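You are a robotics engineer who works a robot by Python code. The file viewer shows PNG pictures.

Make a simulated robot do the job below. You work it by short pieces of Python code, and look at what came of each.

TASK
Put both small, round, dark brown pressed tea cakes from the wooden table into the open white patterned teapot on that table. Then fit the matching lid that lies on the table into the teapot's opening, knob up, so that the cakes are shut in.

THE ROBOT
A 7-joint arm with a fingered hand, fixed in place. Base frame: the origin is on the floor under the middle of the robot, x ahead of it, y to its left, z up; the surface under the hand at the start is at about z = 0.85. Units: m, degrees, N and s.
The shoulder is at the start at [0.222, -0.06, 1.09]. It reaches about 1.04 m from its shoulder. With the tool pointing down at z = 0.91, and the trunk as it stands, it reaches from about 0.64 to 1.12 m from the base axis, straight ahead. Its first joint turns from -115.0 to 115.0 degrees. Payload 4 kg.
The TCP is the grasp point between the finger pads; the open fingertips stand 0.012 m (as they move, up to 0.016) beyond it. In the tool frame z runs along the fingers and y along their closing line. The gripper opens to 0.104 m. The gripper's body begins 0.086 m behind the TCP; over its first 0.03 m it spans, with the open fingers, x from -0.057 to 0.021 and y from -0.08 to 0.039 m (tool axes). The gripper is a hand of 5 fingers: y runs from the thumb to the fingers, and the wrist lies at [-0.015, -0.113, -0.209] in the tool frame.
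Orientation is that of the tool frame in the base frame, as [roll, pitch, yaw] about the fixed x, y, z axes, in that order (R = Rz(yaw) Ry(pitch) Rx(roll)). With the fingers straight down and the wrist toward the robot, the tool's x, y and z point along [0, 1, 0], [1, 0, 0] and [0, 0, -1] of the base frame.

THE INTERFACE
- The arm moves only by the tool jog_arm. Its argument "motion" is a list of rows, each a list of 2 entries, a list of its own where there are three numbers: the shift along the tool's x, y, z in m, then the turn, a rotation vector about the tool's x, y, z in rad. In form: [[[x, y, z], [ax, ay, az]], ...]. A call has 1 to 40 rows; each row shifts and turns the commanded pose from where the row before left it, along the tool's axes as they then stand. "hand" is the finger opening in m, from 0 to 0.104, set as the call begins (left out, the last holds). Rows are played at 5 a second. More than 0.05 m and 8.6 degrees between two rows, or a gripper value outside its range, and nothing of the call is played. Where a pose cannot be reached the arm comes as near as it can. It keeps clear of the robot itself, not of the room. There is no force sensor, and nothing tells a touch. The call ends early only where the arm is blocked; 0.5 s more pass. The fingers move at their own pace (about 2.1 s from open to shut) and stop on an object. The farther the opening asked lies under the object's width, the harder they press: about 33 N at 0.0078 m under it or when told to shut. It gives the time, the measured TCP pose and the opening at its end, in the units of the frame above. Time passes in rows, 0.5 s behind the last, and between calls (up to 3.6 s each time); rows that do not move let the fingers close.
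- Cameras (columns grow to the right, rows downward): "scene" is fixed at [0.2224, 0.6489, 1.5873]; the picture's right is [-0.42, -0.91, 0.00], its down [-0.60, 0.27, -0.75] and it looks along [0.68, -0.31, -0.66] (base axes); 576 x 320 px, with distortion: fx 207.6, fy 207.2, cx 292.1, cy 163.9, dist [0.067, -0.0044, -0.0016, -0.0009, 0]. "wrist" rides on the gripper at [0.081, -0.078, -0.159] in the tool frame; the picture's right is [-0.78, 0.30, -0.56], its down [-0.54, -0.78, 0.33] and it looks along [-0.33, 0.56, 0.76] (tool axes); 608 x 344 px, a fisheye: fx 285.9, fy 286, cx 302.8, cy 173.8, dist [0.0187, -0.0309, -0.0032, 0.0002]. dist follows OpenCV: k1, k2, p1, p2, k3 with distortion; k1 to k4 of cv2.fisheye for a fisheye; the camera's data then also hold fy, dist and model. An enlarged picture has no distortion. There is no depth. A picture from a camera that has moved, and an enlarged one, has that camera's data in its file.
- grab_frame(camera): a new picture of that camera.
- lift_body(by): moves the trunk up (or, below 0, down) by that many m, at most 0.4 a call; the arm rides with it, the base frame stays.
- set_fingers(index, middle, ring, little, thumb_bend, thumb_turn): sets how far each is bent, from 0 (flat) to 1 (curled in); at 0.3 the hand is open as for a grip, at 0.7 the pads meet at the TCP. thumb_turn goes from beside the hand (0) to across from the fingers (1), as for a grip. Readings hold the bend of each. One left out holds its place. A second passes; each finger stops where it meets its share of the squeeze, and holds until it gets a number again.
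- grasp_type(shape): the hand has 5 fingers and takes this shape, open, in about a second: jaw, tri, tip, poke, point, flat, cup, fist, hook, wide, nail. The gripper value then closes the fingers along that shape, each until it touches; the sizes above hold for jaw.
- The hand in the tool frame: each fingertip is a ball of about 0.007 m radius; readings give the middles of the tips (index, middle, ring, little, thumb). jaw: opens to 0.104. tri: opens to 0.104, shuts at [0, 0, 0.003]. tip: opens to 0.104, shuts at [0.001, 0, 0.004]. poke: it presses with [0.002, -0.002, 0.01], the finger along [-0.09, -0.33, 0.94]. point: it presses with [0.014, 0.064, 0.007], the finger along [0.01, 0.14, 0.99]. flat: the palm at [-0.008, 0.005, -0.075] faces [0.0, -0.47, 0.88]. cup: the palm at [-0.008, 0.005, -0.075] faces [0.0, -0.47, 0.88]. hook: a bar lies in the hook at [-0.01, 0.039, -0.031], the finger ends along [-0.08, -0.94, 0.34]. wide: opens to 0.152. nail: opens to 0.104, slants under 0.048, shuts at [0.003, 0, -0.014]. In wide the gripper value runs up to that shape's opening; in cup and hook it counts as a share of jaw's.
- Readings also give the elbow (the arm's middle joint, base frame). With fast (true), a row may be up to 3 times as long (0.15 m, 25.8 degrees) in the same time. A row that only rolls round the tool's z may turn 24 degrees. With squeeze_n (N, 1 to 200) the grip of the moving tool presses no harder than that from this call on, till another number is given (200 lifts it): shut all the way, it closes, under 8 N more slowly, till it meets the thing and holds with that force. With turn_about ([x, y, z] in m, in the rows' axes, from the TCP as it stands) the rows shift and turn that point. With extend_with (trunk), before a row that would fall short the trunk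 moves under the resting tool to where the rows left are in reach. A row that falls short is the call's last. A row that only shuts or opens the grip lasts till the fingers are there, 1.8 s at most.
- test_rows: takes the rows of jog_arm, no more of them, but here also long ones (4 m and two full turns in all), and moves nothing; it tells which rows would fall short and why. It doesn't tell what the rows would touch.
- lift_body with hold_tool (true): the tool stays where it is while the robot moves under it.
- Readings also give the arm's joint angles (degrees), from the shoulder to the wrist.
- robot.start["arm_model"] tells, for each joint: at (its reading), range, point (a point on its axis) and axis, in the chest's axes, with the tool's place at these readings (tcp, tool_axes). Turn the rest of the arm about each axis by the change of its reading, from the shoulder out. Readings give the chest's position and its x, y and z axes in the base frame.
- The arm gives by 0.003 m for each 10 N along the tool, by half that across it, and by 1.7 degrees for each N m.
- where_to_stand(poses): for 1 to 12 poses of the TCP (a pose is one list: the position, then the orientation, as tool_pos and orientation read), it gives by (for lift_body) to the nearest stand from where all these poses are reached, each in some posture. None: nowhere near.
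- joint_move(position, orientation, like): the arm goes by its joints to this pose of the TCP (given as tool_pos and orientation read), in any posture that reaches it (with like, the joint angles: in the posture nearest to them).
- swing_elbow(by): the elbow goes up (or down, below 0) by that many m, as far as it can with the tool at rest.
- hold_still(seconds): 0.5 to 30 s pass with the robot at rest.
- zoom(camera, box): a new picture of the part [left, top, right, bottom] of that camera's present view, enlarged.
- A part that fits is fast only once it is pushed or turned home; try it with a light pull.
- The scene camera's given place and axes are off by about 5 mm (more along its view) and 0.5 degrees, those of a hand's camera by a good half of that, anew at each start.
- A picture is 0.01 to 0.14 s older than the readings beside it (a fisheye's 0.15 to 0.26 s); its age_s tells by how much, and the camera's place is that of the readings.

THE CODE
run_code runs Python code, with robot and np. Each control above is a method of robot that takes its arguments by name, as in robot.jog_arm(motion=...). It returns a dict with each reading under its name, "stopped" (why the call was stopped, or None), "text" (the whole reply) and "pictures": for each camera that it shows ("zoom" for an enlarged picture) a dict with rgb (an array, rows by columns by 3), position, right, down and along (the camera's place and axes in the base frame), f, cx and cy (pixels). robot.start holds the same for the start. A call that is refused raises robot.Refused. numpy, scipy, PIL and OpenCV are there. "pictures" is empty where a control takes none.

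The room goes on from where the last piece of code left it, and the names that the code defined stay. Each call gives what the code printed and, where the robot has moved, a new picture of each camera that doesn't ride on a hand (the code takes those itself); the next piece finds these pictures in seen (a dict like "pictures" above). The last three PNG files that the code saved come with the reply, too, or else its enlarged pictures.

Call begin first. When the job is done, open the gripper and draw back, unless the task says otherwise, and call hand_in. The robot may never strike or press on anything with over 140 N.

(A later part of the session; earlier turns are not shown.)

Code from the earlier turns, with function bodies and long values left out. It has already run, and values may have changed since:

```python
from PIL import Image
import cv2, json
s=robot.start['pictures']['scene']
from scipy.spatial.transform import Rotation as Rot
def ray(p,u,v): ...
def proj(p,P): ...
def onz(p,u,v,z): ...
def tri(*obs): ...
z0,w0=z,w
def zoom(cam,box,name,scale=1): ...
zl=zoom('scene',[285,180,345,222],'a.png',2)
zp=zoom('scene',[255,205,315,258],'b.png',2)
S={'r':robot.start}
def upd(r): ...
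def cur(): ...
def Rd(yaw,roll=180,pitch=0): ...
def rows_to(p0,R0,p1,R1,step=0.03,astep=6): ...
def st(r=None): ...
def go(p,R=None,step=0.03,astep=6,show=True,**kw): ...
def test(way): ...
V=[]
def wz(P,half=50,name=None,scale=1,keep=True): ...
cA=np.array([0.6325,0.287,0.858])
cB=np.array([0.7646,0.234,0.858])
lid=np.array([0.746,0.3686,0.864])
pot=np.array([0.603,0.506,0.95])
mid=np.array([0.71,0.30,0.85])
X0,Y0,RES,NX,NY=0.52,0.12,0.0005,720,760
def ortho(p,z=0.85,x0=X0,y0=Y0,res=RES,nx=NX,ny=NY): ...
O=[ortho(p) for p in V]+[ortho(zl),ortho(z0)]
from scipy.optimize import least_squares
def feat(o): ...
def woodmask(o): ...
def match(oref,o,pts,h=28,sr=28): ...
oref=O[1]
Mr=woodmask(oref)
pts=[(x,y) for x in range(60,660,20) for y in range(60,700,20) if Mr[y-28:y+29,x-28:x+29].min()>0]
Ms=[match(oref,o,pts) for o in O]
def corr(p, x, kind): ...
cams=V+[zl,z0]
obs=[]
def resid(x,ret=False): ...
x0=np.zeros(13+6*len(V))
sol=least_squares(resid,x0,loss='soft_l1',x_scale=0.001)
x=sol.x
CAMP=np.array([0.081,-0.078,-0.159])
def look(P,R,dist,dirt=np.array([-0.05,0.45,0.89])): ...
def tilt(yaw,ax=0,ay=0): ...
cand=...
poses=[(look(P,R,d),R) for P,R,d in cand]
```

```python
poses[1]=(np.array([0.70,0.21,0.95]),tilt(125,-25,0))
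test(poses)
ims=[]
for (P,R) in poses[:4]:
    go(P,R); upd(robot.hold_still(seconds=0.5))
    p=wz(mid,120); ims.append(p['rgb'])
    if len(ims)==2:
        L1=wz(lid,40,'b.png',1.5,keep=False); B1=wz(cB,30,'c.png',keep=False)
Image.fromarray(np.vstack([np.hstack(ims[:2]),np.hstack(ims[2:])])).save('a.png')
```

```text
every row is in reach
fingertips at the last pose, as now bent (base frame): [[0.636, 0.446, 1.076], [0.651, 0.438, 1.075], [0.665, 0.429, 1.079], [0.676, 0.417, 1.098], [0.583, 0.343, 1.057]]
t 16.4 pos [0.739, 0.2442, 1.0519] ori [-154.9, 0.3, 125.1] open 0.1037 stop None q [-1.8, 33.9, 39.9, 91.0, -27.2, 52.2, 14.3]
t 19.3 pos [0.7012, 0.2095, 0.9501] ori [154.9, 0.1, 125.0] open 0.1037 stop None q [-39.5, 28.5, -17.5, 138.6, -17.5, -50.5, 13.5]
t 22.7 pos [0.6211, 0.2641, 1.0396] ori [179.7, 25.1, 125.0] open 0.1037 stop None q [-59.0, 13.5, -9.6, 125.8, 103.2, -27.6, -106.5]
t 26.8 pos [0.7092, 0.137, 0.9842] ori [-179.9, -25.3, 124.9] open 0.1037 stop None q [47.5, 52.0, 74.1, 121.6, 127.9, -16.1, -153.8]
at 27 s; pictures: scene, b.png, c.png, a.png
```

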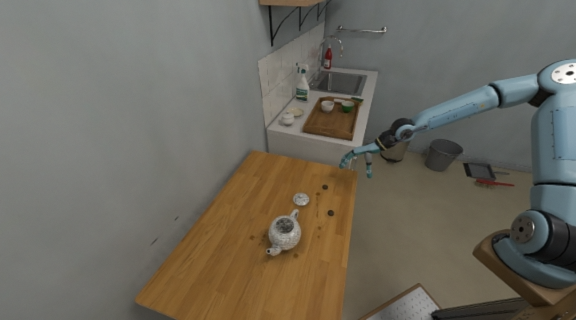

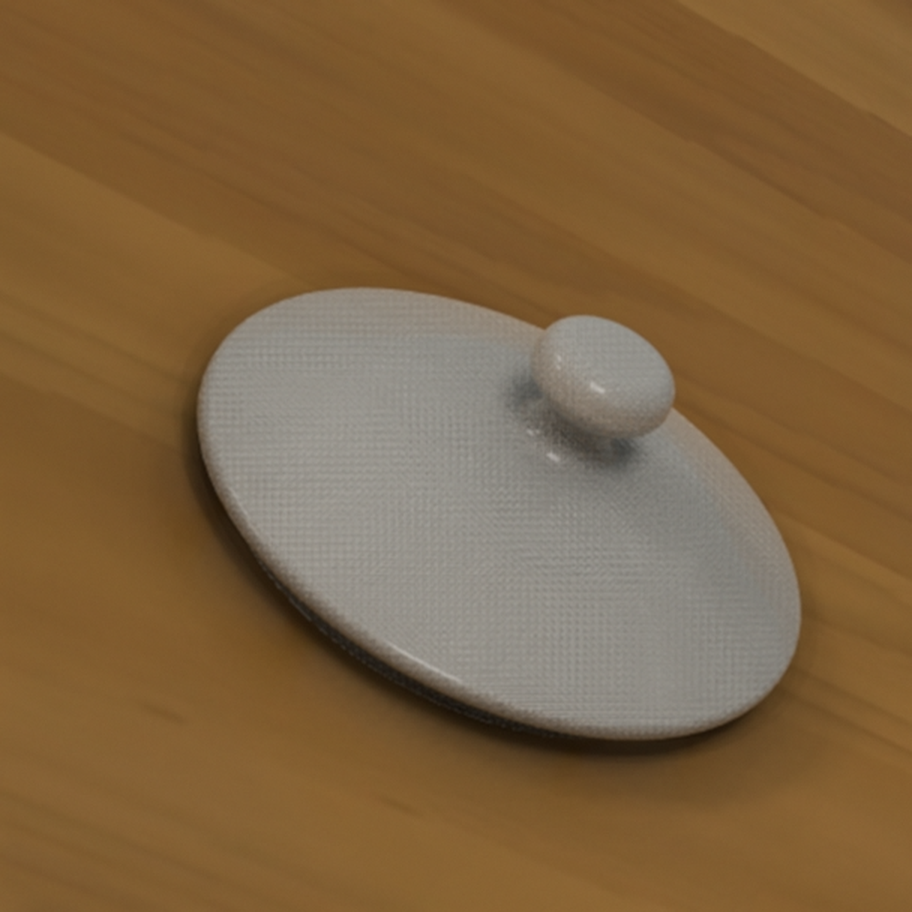

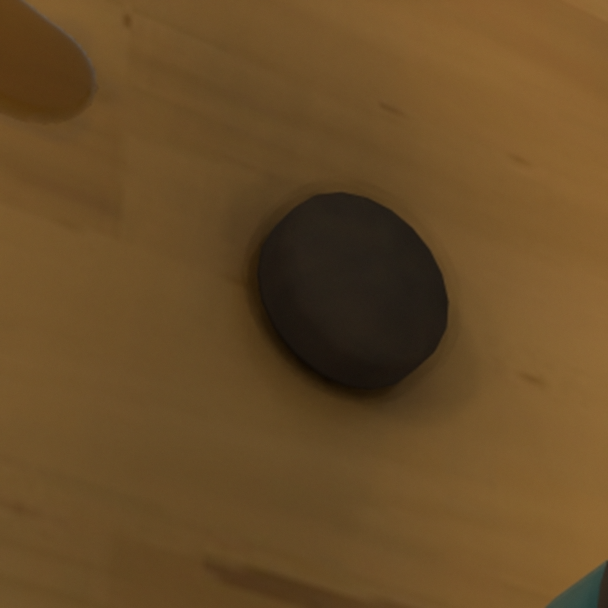

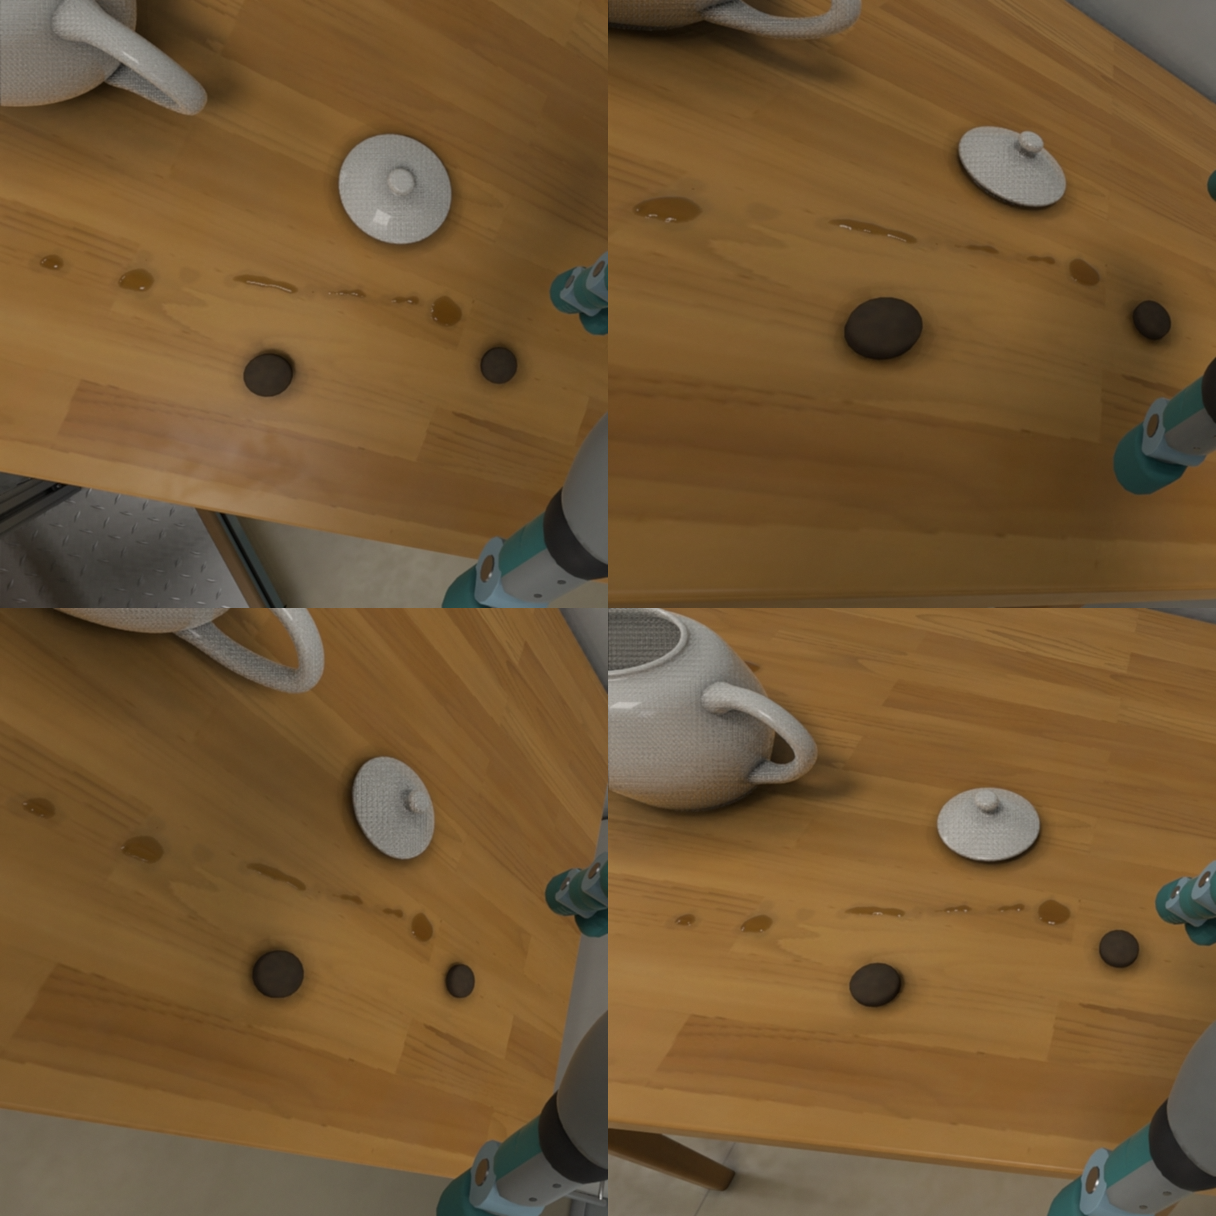

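```python
go([0.71,0.137,1.15])
r=upd(robot.joint_move(position=[0.70,0.22,1.15],orientation=[180,0,125],like=[-5,25,35,110,-35,30,25])); st()
ims=[];PV=[]
for (P,R) in poses[4:]:
    go(P,R); upd(robot.hold_still(seconds=0.5))
    p=wz(pot,70,keep=False); ims.append(p['rgb']); PV.append(p)
    wz([0.66,0.38,0.85],120)
Image.fromarray(np.hstack(ims[:2])).save('a.png')
```

```text
t 28.9 pos [0.7087, 0.1362, 1.1518] ori [-179.9, -25.2, 124.9] open 0.1037 stop None q [54.8, 54.3, 100.0, 111.9, 132.6, -41.7, -150.7]
t 33.3 pos [0.7009, 0.2207, 1.1494] ori [179.9, 0.1, 124.9] open 0.1037 stop None q [14.8, 10.1, 47.2, 111.5, -10.0, 24.7, 2.3]
t 36.2 pos [0.6321, 0.4468, 1.102] ori [-160.2, -0.1, 135.0] open 0.1037 stop None q [-24.7, 35.2, 40.3, 80.8, -30.5, 56.5, 25.1]
t 38.9 pos [0.6138, 0.3911, 1.0717] ori [170.2, -0.1, 150.0] open 0.1037 stop None q [-7.7, 20.5, 43.0, 117.0, -35.4, 2.5, 17.8]
at 39 s; pictures: scene, a.png
```

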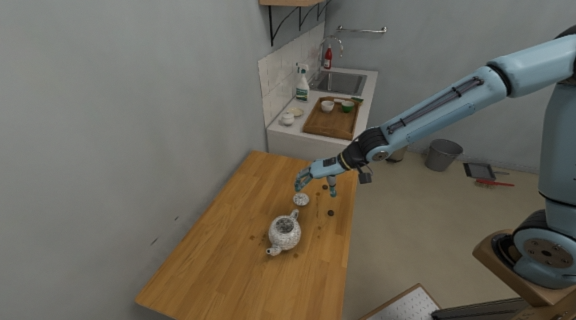

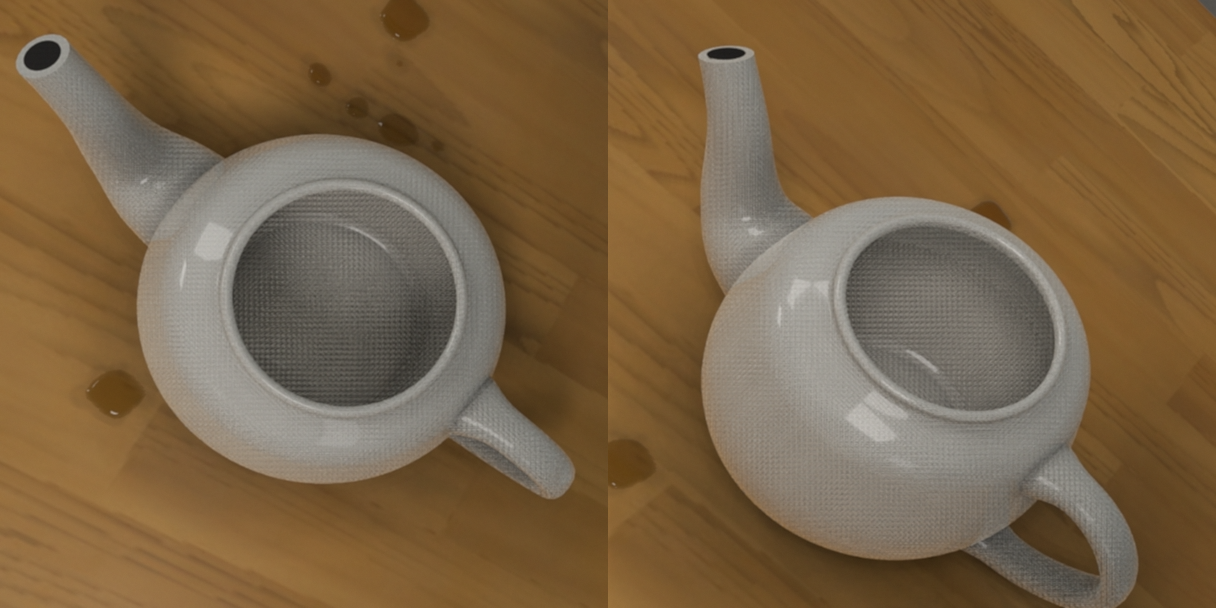

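```python
O=[ortho(p) for p in V]+[ortho(zl),ortho(z0)]
Ms=[match(oref,o,pts) for o in O]; print([len(m) for m in Ms])
cams=V+[zl,z0]; obs=[]
for c,m in zip(cams,Ms):
    ids=list(m); P=np.array([[*m[i],0.85] for i in ids])-c['position']
    obs.append((ids,P@np.stack([c['right'],c['down'],c['along']],1)))
def resid(x,ret=False):
    zt=x[12]; Gs=[];I=[]
    for k,(c,(ids,C)) in enumerate(zip(cams,obs)):
        q=corr(c,x[:6]+x[13+6*k:19+6*k],0) if k<len(V) else corr(c,x[6:12],1)
        D=C@np.stack([q['right'],q['down'],q['along']],0)
        Gs.append((q['position']+D*((zt-q['position'][2])/D[:,2])[:,None])[:,:2]); I+=ids
    G=np.vstack(Gs);I=np.array(I);n=np.maximum(np.bincount(I),1)
    Mn=np.stack([np.bincount(I,G[:,0])/n,np.bincount(I,G[:,1])/n],1)
    r=(G-Mn[I]).ravel()
    if ret: return r
    return np.r_[r/0.0006,x[:3]/0.003,x[3:6]/0.005,x[6:9]/0.006,x[9:12]/0.009,(x[13:].reshape(-1,6)/[.001,.001,.001,.002,.002,.002]).ravel()]
x0=np.zeros(13+6*len(V));x0[12]=0.85
sol=least_squares(resid,x0,loss='soft_l1',x_scale=0.001)
x=sol.x; print(x[:6].round(4),x[6:12].round(4),x[12]); print(x[13:].reshape(-1,6).round(4)); print(resid(x,True).std(),np.median(np.abs(resid(x,True))))
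print(np.sqrt(np.diag(np.linalg.inv(sol.jac.T@sol.jac)))[:13].round(4))
XW,XS,ZT=x[:6].copy(),x[6:12].copy(),x[12]
VC=[corr(c,XW+x[13+6*k:19+6*k],0) for k,c in enumerate(V)]
cw=lambda p:corr(p,XW,0); cs=lambda p:corr(p,XS,1)
```

```text
[425, 512, 393, 352, 386, 250, 386, 302, 405, 375, 198, 211, 245, 368]
[ 0.0005  0.0023  0.0079 -0.0028  0.0072  0.0031] [ 0.0021 -0.0006  0.0117  0.005  -0.0069 -0.0007] 0.8510706891802046
[[-0.0013 -0.0018  0.0028  0.0013 -0.0016  0.0004]
 [-0.0003  0.0007  0.002  -0.001   0.0004 -0.0007]
 [ 0.0011 -0.0003 -0.0011 -0.0003 -0.      0.001 ]
 [-0.0012 -0.0004 -0.0013 -0.0002  0.0001 -0.0005]
 [ 0.0008 -0.0001  0.0005 -0.0001  0.0007  0.0007]
 [-0.0003  0.0025 -0.0002 -0.0017 -0.0005 -0.0004]
 [-0.0013  0.0002 -0.     -0.0001  0.0006 -0.0017]
 [ 0.001  -0.0007 -0.0021 -0.001  -0.      0.0007]
 [ 0.0003 -0.0004 -0.0003  0.0003  0.0013 -0.0001]
 [-0.0008 -0.001   0.0002  0.0008  0.0002  0.002 ]
 [ 0.0013  0.0023  0.0022  0.0005 -0.0003 -0.0004]
 [ 0.0005  0.0029 -0.      0.0008 -0.0002 -0.0004]]
0.0004936576456982087 8.333813552663383e-05
[0.0012 0.001  0.0022 0.0014 0.0011 0.0016 0.0018 0.0016 0.0057 0.0008
 0.0017 0.0014 0.0015]
at 39 s; pictures: none, as the robot has not moved
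```

```python
def sil(q,P,kind,rad):
    # silhouette contour points of a blob near P
    f=q['rgb'].astype('f4'); u,v=proj(q,P)[0]
    if kind=='dark': m=((f[...,0]<1.55*f[...,2]+4)&(f[...,0]<85))
    else: m=((f[...,0]<1.45*f[...,2])&(f[...,0]>75))
    m=cv2.morphologyEx(m.astype('u1'),cv2.MORPH_CLOSE,np.ones((3,3),'u1'))
    n,lab=cv2.connectedComponents(m)
    if not(0<=u<m.shape[1] and 0<=v<m.shape[0]): return None
    k=lab[int(v),int(u)]
    if k==0: return None
    c=max(cv2.findContours((lab==k).astype('u1'),cv2.RETR_EXTERNAL,cv2.CHAIN_APPROX_NONE)[0],key=len)[:,0]
    if c.min()<=0 or c[:,0].max()>=m.shape[1]-1 or c[:,1].max()>=m.shape[0]-1: return None
    return c.astype(float)
TH=np.linspace(0,2*np.pi,72,endpoint=False)
def circ(c,r,z): return np.c_[c[0]+r*np.cos(TH),c[1]+r*np.sin(TH),np.full(len(TH),z)]
DIRS=np.c_[np.cos(TH[::3]),np.sin(TH[::3])]
def fit_sil(views,P,kind,model,x0):
    data=[]
    for q in views:
        c=sil(q,P,kind,0)
        if c is None: continue
        data.append((q,(c@DIRS.T).max(0)+0.5))
    def f(x): return np.concatenate([((proj(q,model(x))@DIRS.T).max(0)-s)*np.linalg.norm(P-q['position'])/q['f']*1000 for q,s in data])
    s=least_squares(f,x0,loss='soft_l1',f_scale=0.3,x_scale=0.001); print(len(data),s.x.round(4),np.median(np.abs(s.fun)).round(2)); return s.x
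cm=lambda x:np.vstack([circ(x,x[2],x[3]),circ(x,x[2],x[4])])
xa=fit_sil(VC,cA,'dark',cm,[.635,.287,.013,.852,.858])
xb=fit_sil(VC,cB,'dark',cm,[.77,.234,.013,.852,.858])
xl=fit_sil(VC,lid,'white',cm,[.75,.37,.036,.857,.86])
def draw(q,curves,scale=1.5,pts=None):
    im=cv2.resize(q['rgb'],None,fx=scale,fy=scale,interpolation=cv2.INTER_CUBIC)
    for c in curves:
        for u,v in proj(q,c): cv2.circle(im,(int(round((u+.5)*scale-.5)),int(round((v+.5)*scale-.5))),1,(255,0,0),-1)
    return im
# pot inner rim points picked by eye
PVC=[corr(PV[0],XW+x[13+60:19+60],0),corr(PV[1],XW+x[13+66:19+66],0)]
ptsP=[(PVC[0],[(232,297),(457,300),(345,190),(345,407)]),(PVC[1],[(845-608,292),(1056-608,335),(925-608,225),(978-608,410)]),(cs(zp),[(455/2,250/2),(685/2,250/2),(570/2,152/2),(568/2,350/2)])]
def f(x):
    o=[]
    for q,pp in ptsP:
        c=proj(q,circ(x,x[2],x[3])); o+= [c[:,0].min()-pp[0][0],c[:,0].max()-pp[1][0],c[:,1].min()-pp[2][1],c[:,1].max()-pp[3][1]]
    return o
sp=least_squares(f,[.6,.5,.033,.95],x_scale=.001); xp=sp.x; print(xp.round(4),np.round(sp.fun,1))
Image.fromarray(np.hstack([draw(q,[circ(xp,xp[2],xp[3])]) for q in PVC])).save('a.png')
L1c=corr(L1,XW+x[13+42:19+42],0);B1c=corr(B1,XW+x[13+42:19+42],0)
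Image.fromarray(np.hstack([draw(L1c,[cm(xl)]),draw(B1c,[cm(xb)])])).save('b.png')
```

```text
10 [0.6419 0.2839 0.0119 0.8563 0.8583] 0.24
Traceback (most recent call last):
  File "code12", line 28, in <module>
    xb=fit_sil(VC,cB,'dark',cm,[.77,.234,.013,.852,.858])
  File "code12", line 25, in fit_sil
    s=least_squares(f,x0,loss='soft_l1',f_scale=0.3,x_scale=0.001); print(len(data),s.x.round(4),np.median(np.abs(s.fun)).round(2)); return s.x
  File "code12", line 24, in f
    def f(x): return np.concatenate([((proj(q,model(x))@DIRS.T).max(0)-s)*np.linalg.norm(P-q['position'])/q['f']*1000 for q,s in data])
                     ~~~~~~~~~~~~~~^^^^^^^^^^^^^^^^^^^^^^^^^^^^^^^^^^^^^^^^^^^^^^^^^^^^^^^^^^^^^^^^^^^^^^^^^^^^^^^^^^^^^^^^^^^^^^^^^^^^
ValueError: need at least one array to concatenate
at 39 s; pictures: none, as the robot has not moved
```

```python
from scipy.ndimage import map_coordinates
def chroma(q):
    f=cv2.GaussianBlur(q['rgb'].astype('f4'),(0,0),0.8); return f[...,0]-f[...,2]
def fit_edge(views,model,x0,win=(0.004,0.002,0.0015),fixed={}):
    x=np.array(x0,float); ch=[chroma(q) for q in views]
    for wv in win:
        data=[]
        for q,c in zip(views,ch):
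            M=model(x); uv=proj(q,M); mpp=np.linalg.norm(M.mean(0)-q['position'])/q['f']; n=max(3,wv/mpp)
            if uv.min()<n or uv[:,0].max()>c.shape[1]-n or uv[:,1].max()>c.shape[0]-n: continue
            t=np.arange(-n,n,0.25); s=[]
            for d in DIRS:
                p0=uv[np.argmax(uv@d)]; L=p0+t[:,None]*d
                pr=map_coordinates(c,[L[:,1],L[:,0]],order=3,prefilter=False); g=np.gradient(pr)
                s.append(p0@d+t[np.argmax(g)])
            data.append((q,np.array(s),mpp))
        def f(x): return np.concatenate([((proj(q,model(x))@DIRS.T).max(0)-s)*m*1000 for q,s,m in data]+[[(x[k]-v)*1e5 for k,v in fixed.items()]])
        s=least_squares(f,x,loss='soft_l1',f_scale=0.3,x_scale=0.001); x=s.x
    print(len(data),x.round(4),np.median(np.abs(s.fun)).round(2)); return x
xa=fit_edge(VC,cm,[.6419,.2839,.013,.853,.859])
g=tri((VC[1],492,266),(VC[2],530,309),(VC[4],423,1021-608)); print(g)
xb=fit_edge(VC,cm,[g[0][0],g[0][1],.013,.853,.859])
g=tri((VC[1],353,145),(VC[2],385,181),(VC[4],441,828-608)); print(g)
xl=fit_edge(VC,cm,[g[0][0],g[0][1],.036,.859,.861])
def draw(q,curves,scale=1.5,pts=None):
    im=cv2.resize(q['rgb'],None,fx=scale,fy=scale,interpolation=cv2.INTER_CUBIC)
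    for c in curves:
        for u,v in proj(q,c): cv2.circle(im,(int(round((u+.5)*scale-.5)),int(round((v+.5)*scale-.5))),1,(255,0,0),-1)
    return im
PVC=[corr(PV[0],XW+x[13+60:19+60],0),corr(PV[1],XW+x[13+66:19+66],0)]
ptsP=[(PVC[0],[(232,297),(457,300),(345,190),(345,407)]),(PVC[1],[(845-608,292),(1056-608,335),(925-608,225),(978-608,410)]),(cs(zp),[(455/2,250/2),(685/2,250/2),(570/2,152/2),(568/2,350/2)])]
def f(x):
    o=[]
    for q,pp in ptsP:
        c=proj(q,circ(x,x[2],x[3])); o+= [c[:,0].min()-pp[0][0],c[:,0].max()-pp[1][0],c[:,1].min()-pp[2][1],c[:,1].max()-pp[3][1]]
    return o
sp=least_squares(f,[.6,.5,.033,.95],x_scale=.001); xp=sp.x; print(xp.round(4),np.round(sp.fun,1))
Image.fromarray(np.hstack([draw(q,[circ(xp,xp[2],xp[3])]) for q in PVC])).save('a.png')
L1c=corr(L1,XW+x[13+42:19+42],0);B1c=corr(B1,XW+x[13+42:19+42],0)
Image.fromarray(np.hstack([draw(L1c,[cm(xl)]),draw(B1c,[cm(xb)])])).save('b.png')
print('knob',tri((VC[1],365,132),(VC[2],393,164),(VC[4],457,817-608),(VC[6],401,181),(VC[7],1031-608,143),(VC[9],987-608,801-608)))
```

```text
12 [0.6421 0.2838 0.0132 0.8533 0.8582] 0.17
(array([0.7781, 0.2293, 0.855 ]), [0.0001, 0.0003, 0.0003])
11 [0.7774 0.2292 0.0129 0.8528 0.8588] 0.16
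(array([0.7574, 0.3661, 0.8549]), [0.0003, 0.0006, 0.0003])
12 [0.7579 0.3653 0.0356 0.8559 0.8588] 0.19
[0.6132 0.5019 0.032  0.9457] [ 0.  -0.   1.4 -0.7 -0.7  0.2 -1.4  1.4  0.1 -2.2 -0.4 -0.5]
knob (array([0.7583, 0.3653, 0.8789]), [0.0004, 0.0004, 0.0003, 0.0002, 0.0005, 0.0003])
at 39 s; pictures: a.png, b.png
```

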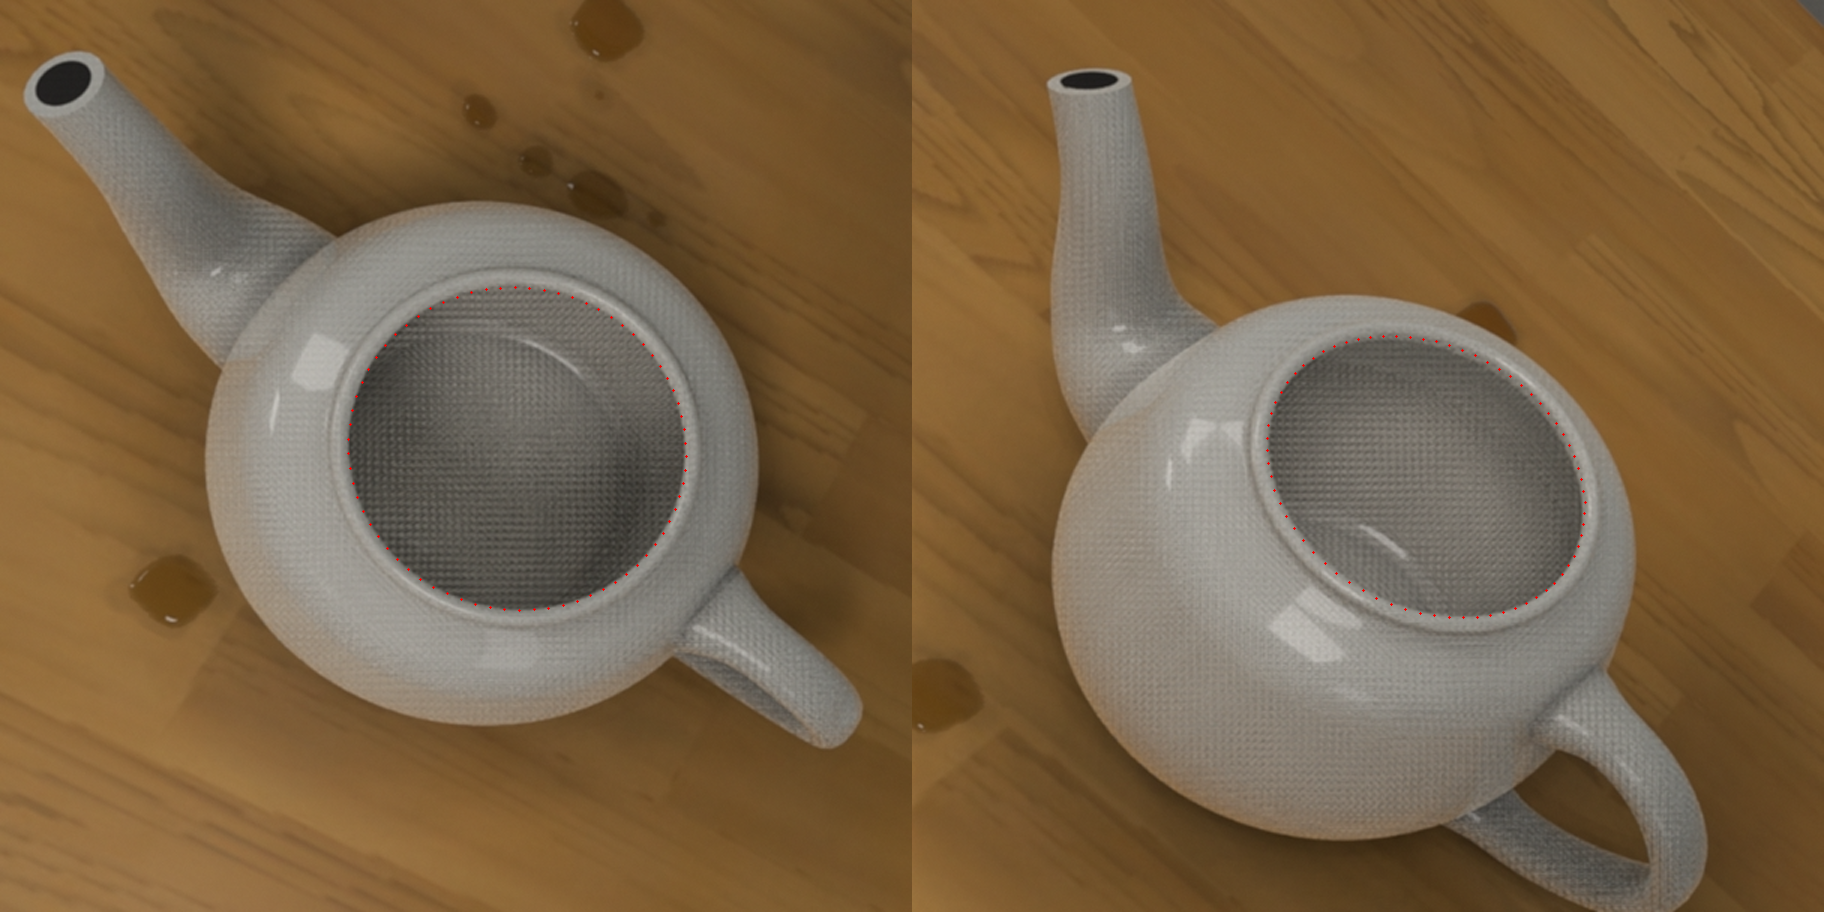

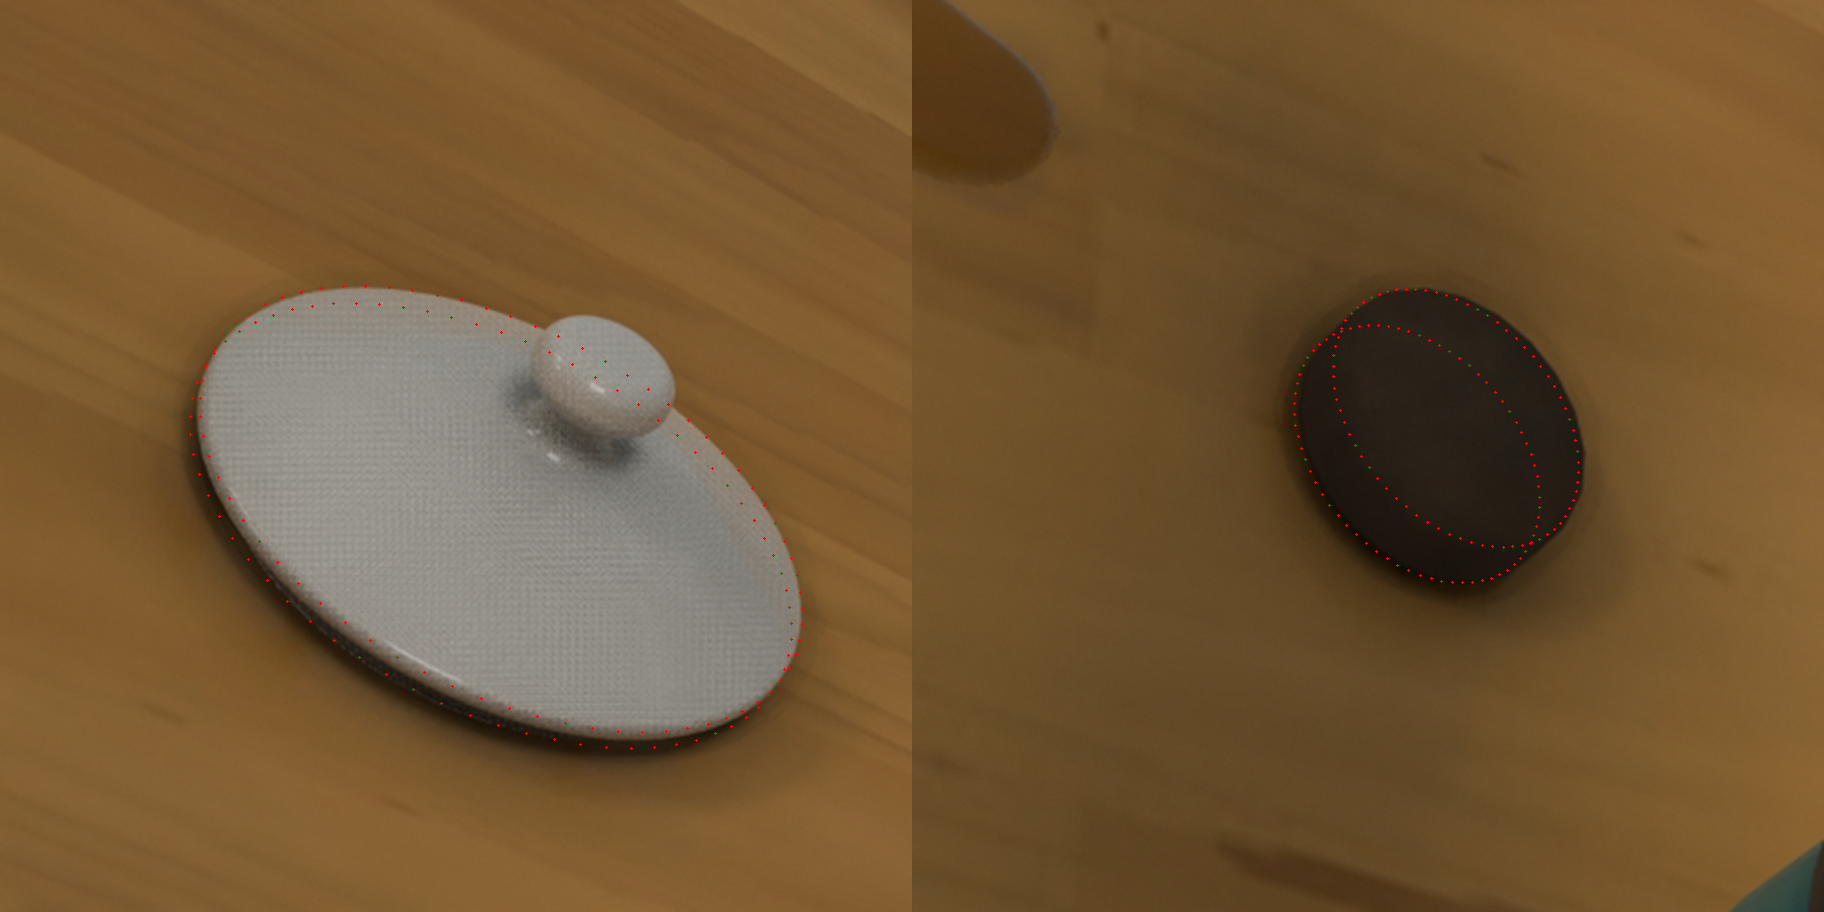

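```python
go([0.66,0.30,1.07],Rd(125))
go([0.6421,0.2838,0.97],Rd(125))
Z3=[[[0,0,0],[0,0,0]]]
def hand(o,n=3,**kw):
    r=upd(robot.jog_arm(motion=Z3*n,hand=o,**kw)); print('open',r['opening'],'bend',r['bend'],'tips',r['fingertips'],r['stopped']); return r
def tips(r=None):
    r=r or S['r']; p,R=cur(); return p+R.apply(np.array(r['fingertips']))
def handview(name=None,half=75):
    p,R=cur(); q=wz(p+R.apply([0,0,-0.005]),half,keep=False); qc=cw(q)
    im=draw(qc,[tips()],1)
    if name: Image.fromarray(im).save(name)
    return im,qc
ims=[]
for sh in ['tip','nail']:
    r=upd(robot.grasp_type(shape=sh)); print(sh,r['fingertips'])
    for o in [0.04,0.026]:
        hand(o,8); ims.append(handview()[0])
Image.fromarray(np.vstack([np.hstack(ims[:2]),np.hstack(ims[2:])])).save('a.png')
```

```text
t 40.9 pos [0.6604, 0.2994, 1.0701] ori [-179.8, -0.1, 124.9] open 0.1037 stop None q [-19.5, 14.6, 22.2, 116.4, -32.3, 15.2, 33.0]
t 42.3 pos [0.6419, 0.2857, 0.9698] ori [179.6, 0.0, 125.0] open 0.1037 stop None q [-54.9, 21.8, -18.9, 126.0, -44.0, -5.9, 49.8]
tip [[0.0002, 0.0583, 0.002], [-0.0095, -0.0038, -0.042], [-0.0252, -0.0077, -0.0528], [-0.0357, -0.0089, -0.0546], [-0.0001, -0.0585, 0.0021]]
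open 0.0402 bend [0.54, 0.93, 0.95, 0.96, 0.55, 1.0] tips [[-0.0004, 0.0264, 0.0037], [-0.0092, -0.0041, -0.0469], [-0.0249, -0.007, -0.056], [-0.037, -0.0089, -0.0615], [0.0, -0.0277, 0.0027]] None
open 0.026 bend [0.59, 0.93, 0.95, 0.96, 0.6, 1.0] tips [[0.0002, 0.0195, 0.0036], [-0.0092, -0.0041, -0.0469], [-0.0246, -0.0076, -0.0552], [-0.0362, -0.009, -0.0626], [0.0004, -0.0209, 0.0029]] None
nail [[-0.0005, 0.0579, 0.0024], [-0.0092, -0.0041, -0.0469], [-0.0246, -0.0076, -0.0552], [-0.0362, -0.009, -0.0626], [-0.0003, -0.0592, 0.0015]]
open 0.0382 bend [0.65, 0.93, 0.95, 0.96, 0.44, 1.0] tips [[0.0012, 0.0274, -0.0139], [-0.0092, -0.0041, -0.0469], [-0.025, -0.0072, -0.0569], [-0.0368, -0.0088, -0.0621], [0.0023, -0.0279, -0.0158]] None
open 0.0257 bend [0.71, 0.93, 0.95, 0.96, 0.5, 1.0] tips [[0.0023, 0.0201, -0.0143], [-0.0092, -0.0041, -0.0469], [-0.0249, -0.0064, -0.0546], [-0.0358, -0.0085, -0.0616], [0.0022, -0.021, -0.0145]] None
at 55 s; pictures: scene, a.png
```

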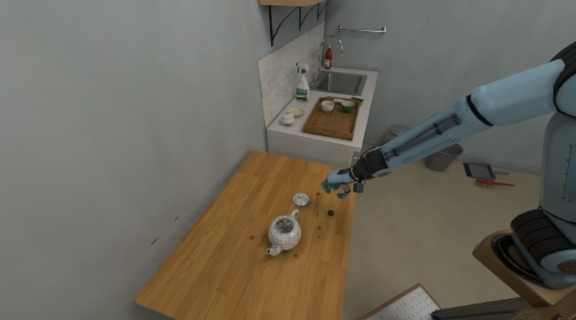

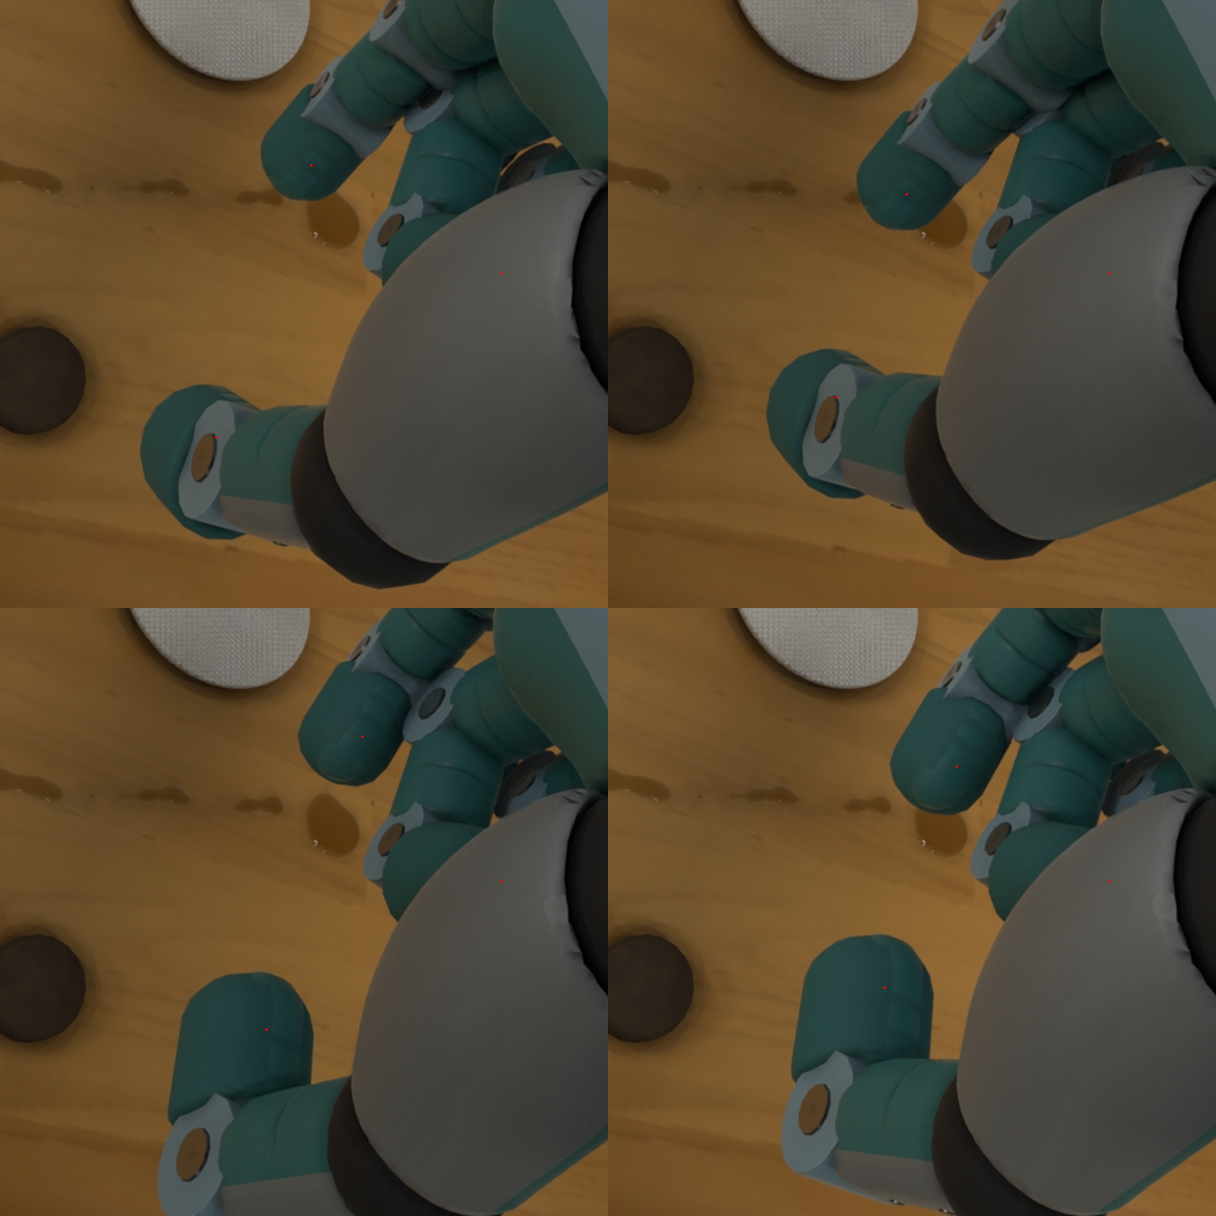

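```python
SC=cs(s)
def sz(P,half=25,name=None,scale=1):
    u,v=proj(SC,P)[0]
    p=robot.zoom(camera='scene',box=[float(u-half),float(v-half),float(u+half),float(v+half)])['pictures']['zoom']
    q=cs(p)
    if name: Image.fromarray(cv2.resize(p['rgb'],None,fx=scale,fy=scale,interpolation=cv2.INTER_CUBIC)).save(name)
    return q
ims=[]
q=sz(cur()[0]+[0,0,0.03],25); ims.append(draw(q,[tips()[[0,4]]],1.4)); print(q['rgb'].shape)
upd(robot.grasp_type(shape='tip')); hand(0.026,10)
q=sz(cur()[0]+[0,0,0.03],25); ims.append(draw(q,[tips()[[0,4]]],1.4))
Image.fromarray(np.hstack(ims)).save('a.png')
```

```text
(320, 576, 3)
open 0.0262 bend [0.6, 0.93, 0.95, 0.96, 0.6, 1.0] tips [[-0.0003, 0.0197, 0.0043], [-0.0092, -0.0041, -0.0469], [-0.0249, -0.0064, -0.0546], [-0.0362, -0.008, -0.061], [0.0003, -0.0211, 0.003]] None
at 59 s; pictures: scene, a.png
```

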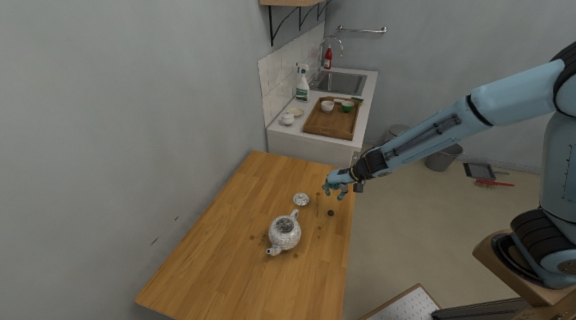

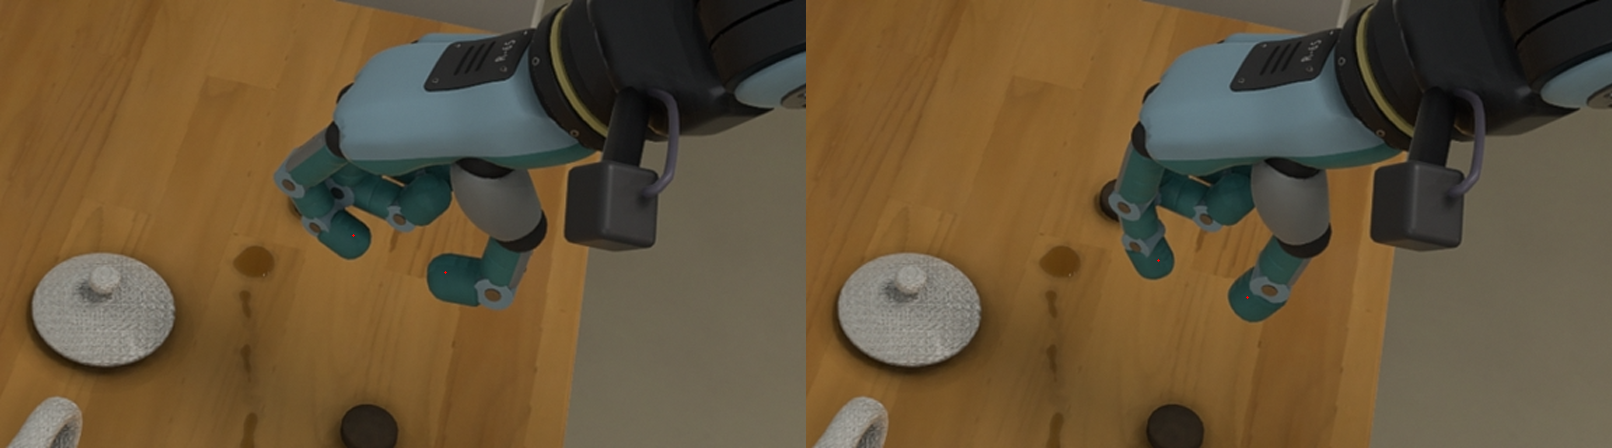

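```python
OC=[ortho(q,ZT) for q in VC]
Wm=[cv2.erode(woodmask(o),np.ones((9,9),'u1')).astype('f4') for o in OC]
wt=[1 if k!=3 else .2 for k in range(len(OC))]
FM=sum(feat(o)*m*a for o,m,a in zip(OC,Wm,wt))/np.maximum(sum(m*a for m,a in zip(Wm,wt)),1e-3)
MM=(sum(Wm)>=2).astype('u1')
def locate(q,h=24,sr=16,verbose=True):
    q0=q
    for it in range(2):
        o=ortho(q,ZT); F=feat(o); M=woodmask(o); A=[];B=[]
        for xx in range(h+sr,NX-h-sr,16):
            for yy in range(h+sr,NY-h-sr,16):
                if M[yy-h:yy+h+1,xx-h:xx+h+1].min()==0 or MM[yy-h:yy+h+1,xx-h:xx+h+1].min()==0: continue
                res=cv2.matchTemplate(FM[yy-h-sr:yy+h+sr+1,xx-h-sr:xx+h+sr+1].astype('f4'),F[yy-h:yy+h+1,xx-h:xx+h+1],cv2.TM_CCOEFF_NORMED)
                _,mx,_,(a,b)=cv2.minMaxLoc(res)
                if mx<0.7 or a in(0,2*sr) or b in(0,2*sr): continue
                n=res[b-1:b+2,a-1:a+2]; g=np.array([n[1,2]-n[1,0],n[2,1]-n[0,1]])/2
                H=np.array([[n[1,2]+n[1,0]-2*n[1,1],(n[2,2]+n[0,0]-n[0,2]-n[2,0])/4],[0,n[2,1]+n[0,1]-2*n[1,1]]]);H[1,0]=H[0,1]
                if np.linalg.eigvalsh(-H)[0]<0.005: continue
                d=-np.linalg.solve(H,g)
                if np.abs(d).max()>1.5: continue
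                A.append([X0+xx*RES,Y0+yy*RES,ZT]);B.append([X0+(xx+a-sr+d[0])*RES,Y0+(yy+b-sr+d[1])*RES])
        if len(A)<8: print('few matches',len(A)); return q0
        A=np.array(A);B=np.array(B);C=(A-q['position'])@np.stack([q['right'],q['down'],q['along']],1)
        def f(x):
            qq=corr(q0,x,0);D=C@np.stack([qq['right'],qq['down'],qq['along']],0)
            G=qq['position']+D*((ZT-qq['position'][2])/D[:,2])[:,None]
            return np.r_[((G[:,:2]-B)/0.0004).ravel(),x[:3]/0.002,x[3:]/0.003]
        sl=least_squares(f,np.zeros(6),loss='soft_l1',x_scale=.001); q=corr(q0,sl.x,0)
    if verbose: print('locate',len(A),sl.x.round(4),np.median(np.abs(sl.fun)).round(2))
    return q
def axes(q): return np.stack([q['right'],q['down'],q['along']],1)
def truepose(P=None,half=130):
    p,R=cur()
    raw=wz(p+R.apply([0.04,0.01,0.03]) if P is None else P,half,keep=False); q0=cw(raw); q=locate(q0)
    dR=axes(q)@np.linalg.inv(axes(q0)); pt=q['position']+dR@(p-q0['position']); Rt=Rot.from_matrix(dR)*R
    print('read',p,'vis',pt.round(4),Rt.as_euler('xyz',degrees=True).round(2))
    return pt,Rt,q
def shift(d,step=0.008,pad=0,**kw):
    p,R=cur(); d=np.array(d,float); n=max(1,int(np.ceil(np.linalg.norm(d)/step)))
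    r=upd(robot.jog_arm(motion=[[R.inv().apply(d/n).tolist(),[0,0,0]]]*n+Z3*pad,**kw)); st(r)
    if r['stopped']: print(r['text'])
    return r
hand(0.042,4)
go([0.6421,0.2838,0.895],Rd(125),step=0.015)
upd(robot.hold_still(seconds=0.5))
pt,Rt,q=truepose()
Image.fromarray(draw(q,[cm(xa),pt+Rt.apply(np.array(S['r']['fingertips'])[[0,4]])],1.5)).save('a.png')
```

```text
open 0.0412 bend [0.54, 0.93, 0.95, 0.96, 0.54, 1.0] tips [[-0.0003, 0.0284, 0.0042], [-0.0092, -0.0041, -0.0469], [-0.0249, -0.0064, -0.0546], [-0.0362, -0.008, -0.061], [0.0003, -0.0292, 0.0028]] None
t 62.0 pos [0.6412, 0.2838, 0.8938] ori [-179.6, 0.3, 125.0] open 0.0412 stop None q [-64.1, 33.7, -30.5, 127.5, -37.2, -18.6, 47.8]
locate 388 [ 0.0022 -0.0004 -0.0005  0.0013 -0.0008  0.0008] 0.12
read [0.6411 0.2837 0.8938] vis [0.6423 0.2833 0.8955] [-179.65    0.22  125.02]
at 63 s; pictures: scene, a.png
```

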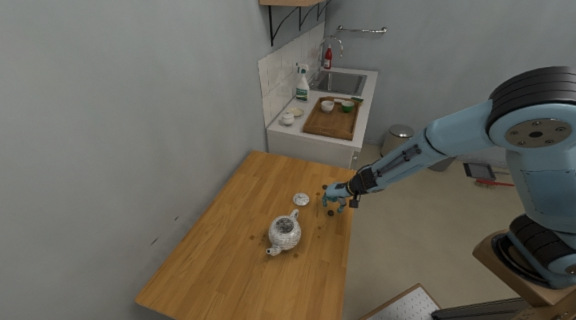

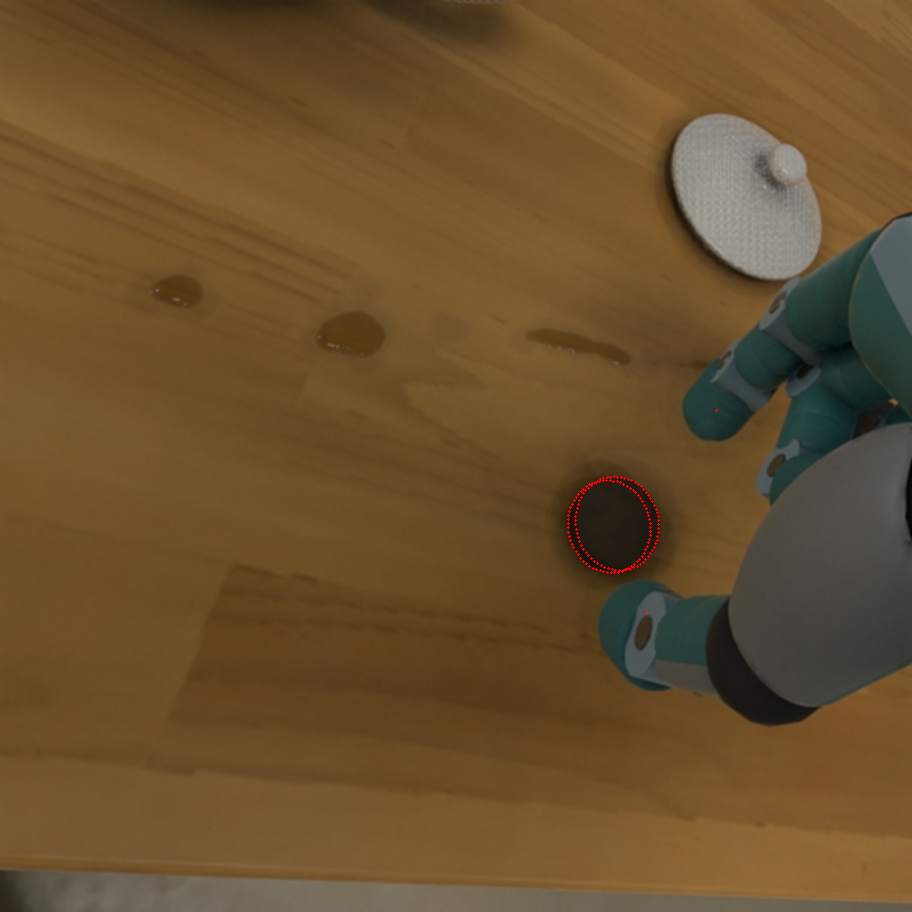

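```python
def both(curves=[],name='a.png',half=60,sh=16,off=[0,0,0]):
    p,R=cur(); P=p+np.array(off)
    a=cw(wz(P,half,keep=False)); b=sz(P,sh)
    ia=draw(a,curves,1.2); ib=draw(b,curves,ia.shape[0]/b['rgb'].shape[0])
    ib=ib[:,(ib.shape[1]-ia.shape[0])//2:][:,:ia.shape[0]]
    h=min(ia.shape[0],ib.shape[0]); Image.fromarray(np.hstack([ia[:h],ib[:h]])).save(name); return a,b
shift(np.array([0.6421,0.2838,0.867])-pt,0.006,pad=2)
pt,Rt,q=truepose(); print(S['r']['fingertips'])
both();
```

```text
t 64.0 pos [0.6419, 0.2842, 0.8664] ori [-179.6, 0.3, 125.0] open 0.0412 stop None q [-64.9, 38.2, -31.4, 127.4, -33.9, -22.5, 46.4]
locate 249 [ 0.003  -0.0003 -0.0022 -0.0006 -0.0003 -0.0012] 0.1
read [0.6419 0.2842 0.8664] vis [0.6425 0.2829 0.8698] [-179.54    0.33  125.04]
[[-0.0003, 0.0284, 0.0042], [-0.0092, -0.0041, -0.0469], [-0.0249, -0.0064, -0.0546], [-0.0362, -0.008, -0.061], [0.0003, -0.0292, 0.0028]]
at 64 s; pictures: scene, a.png
```

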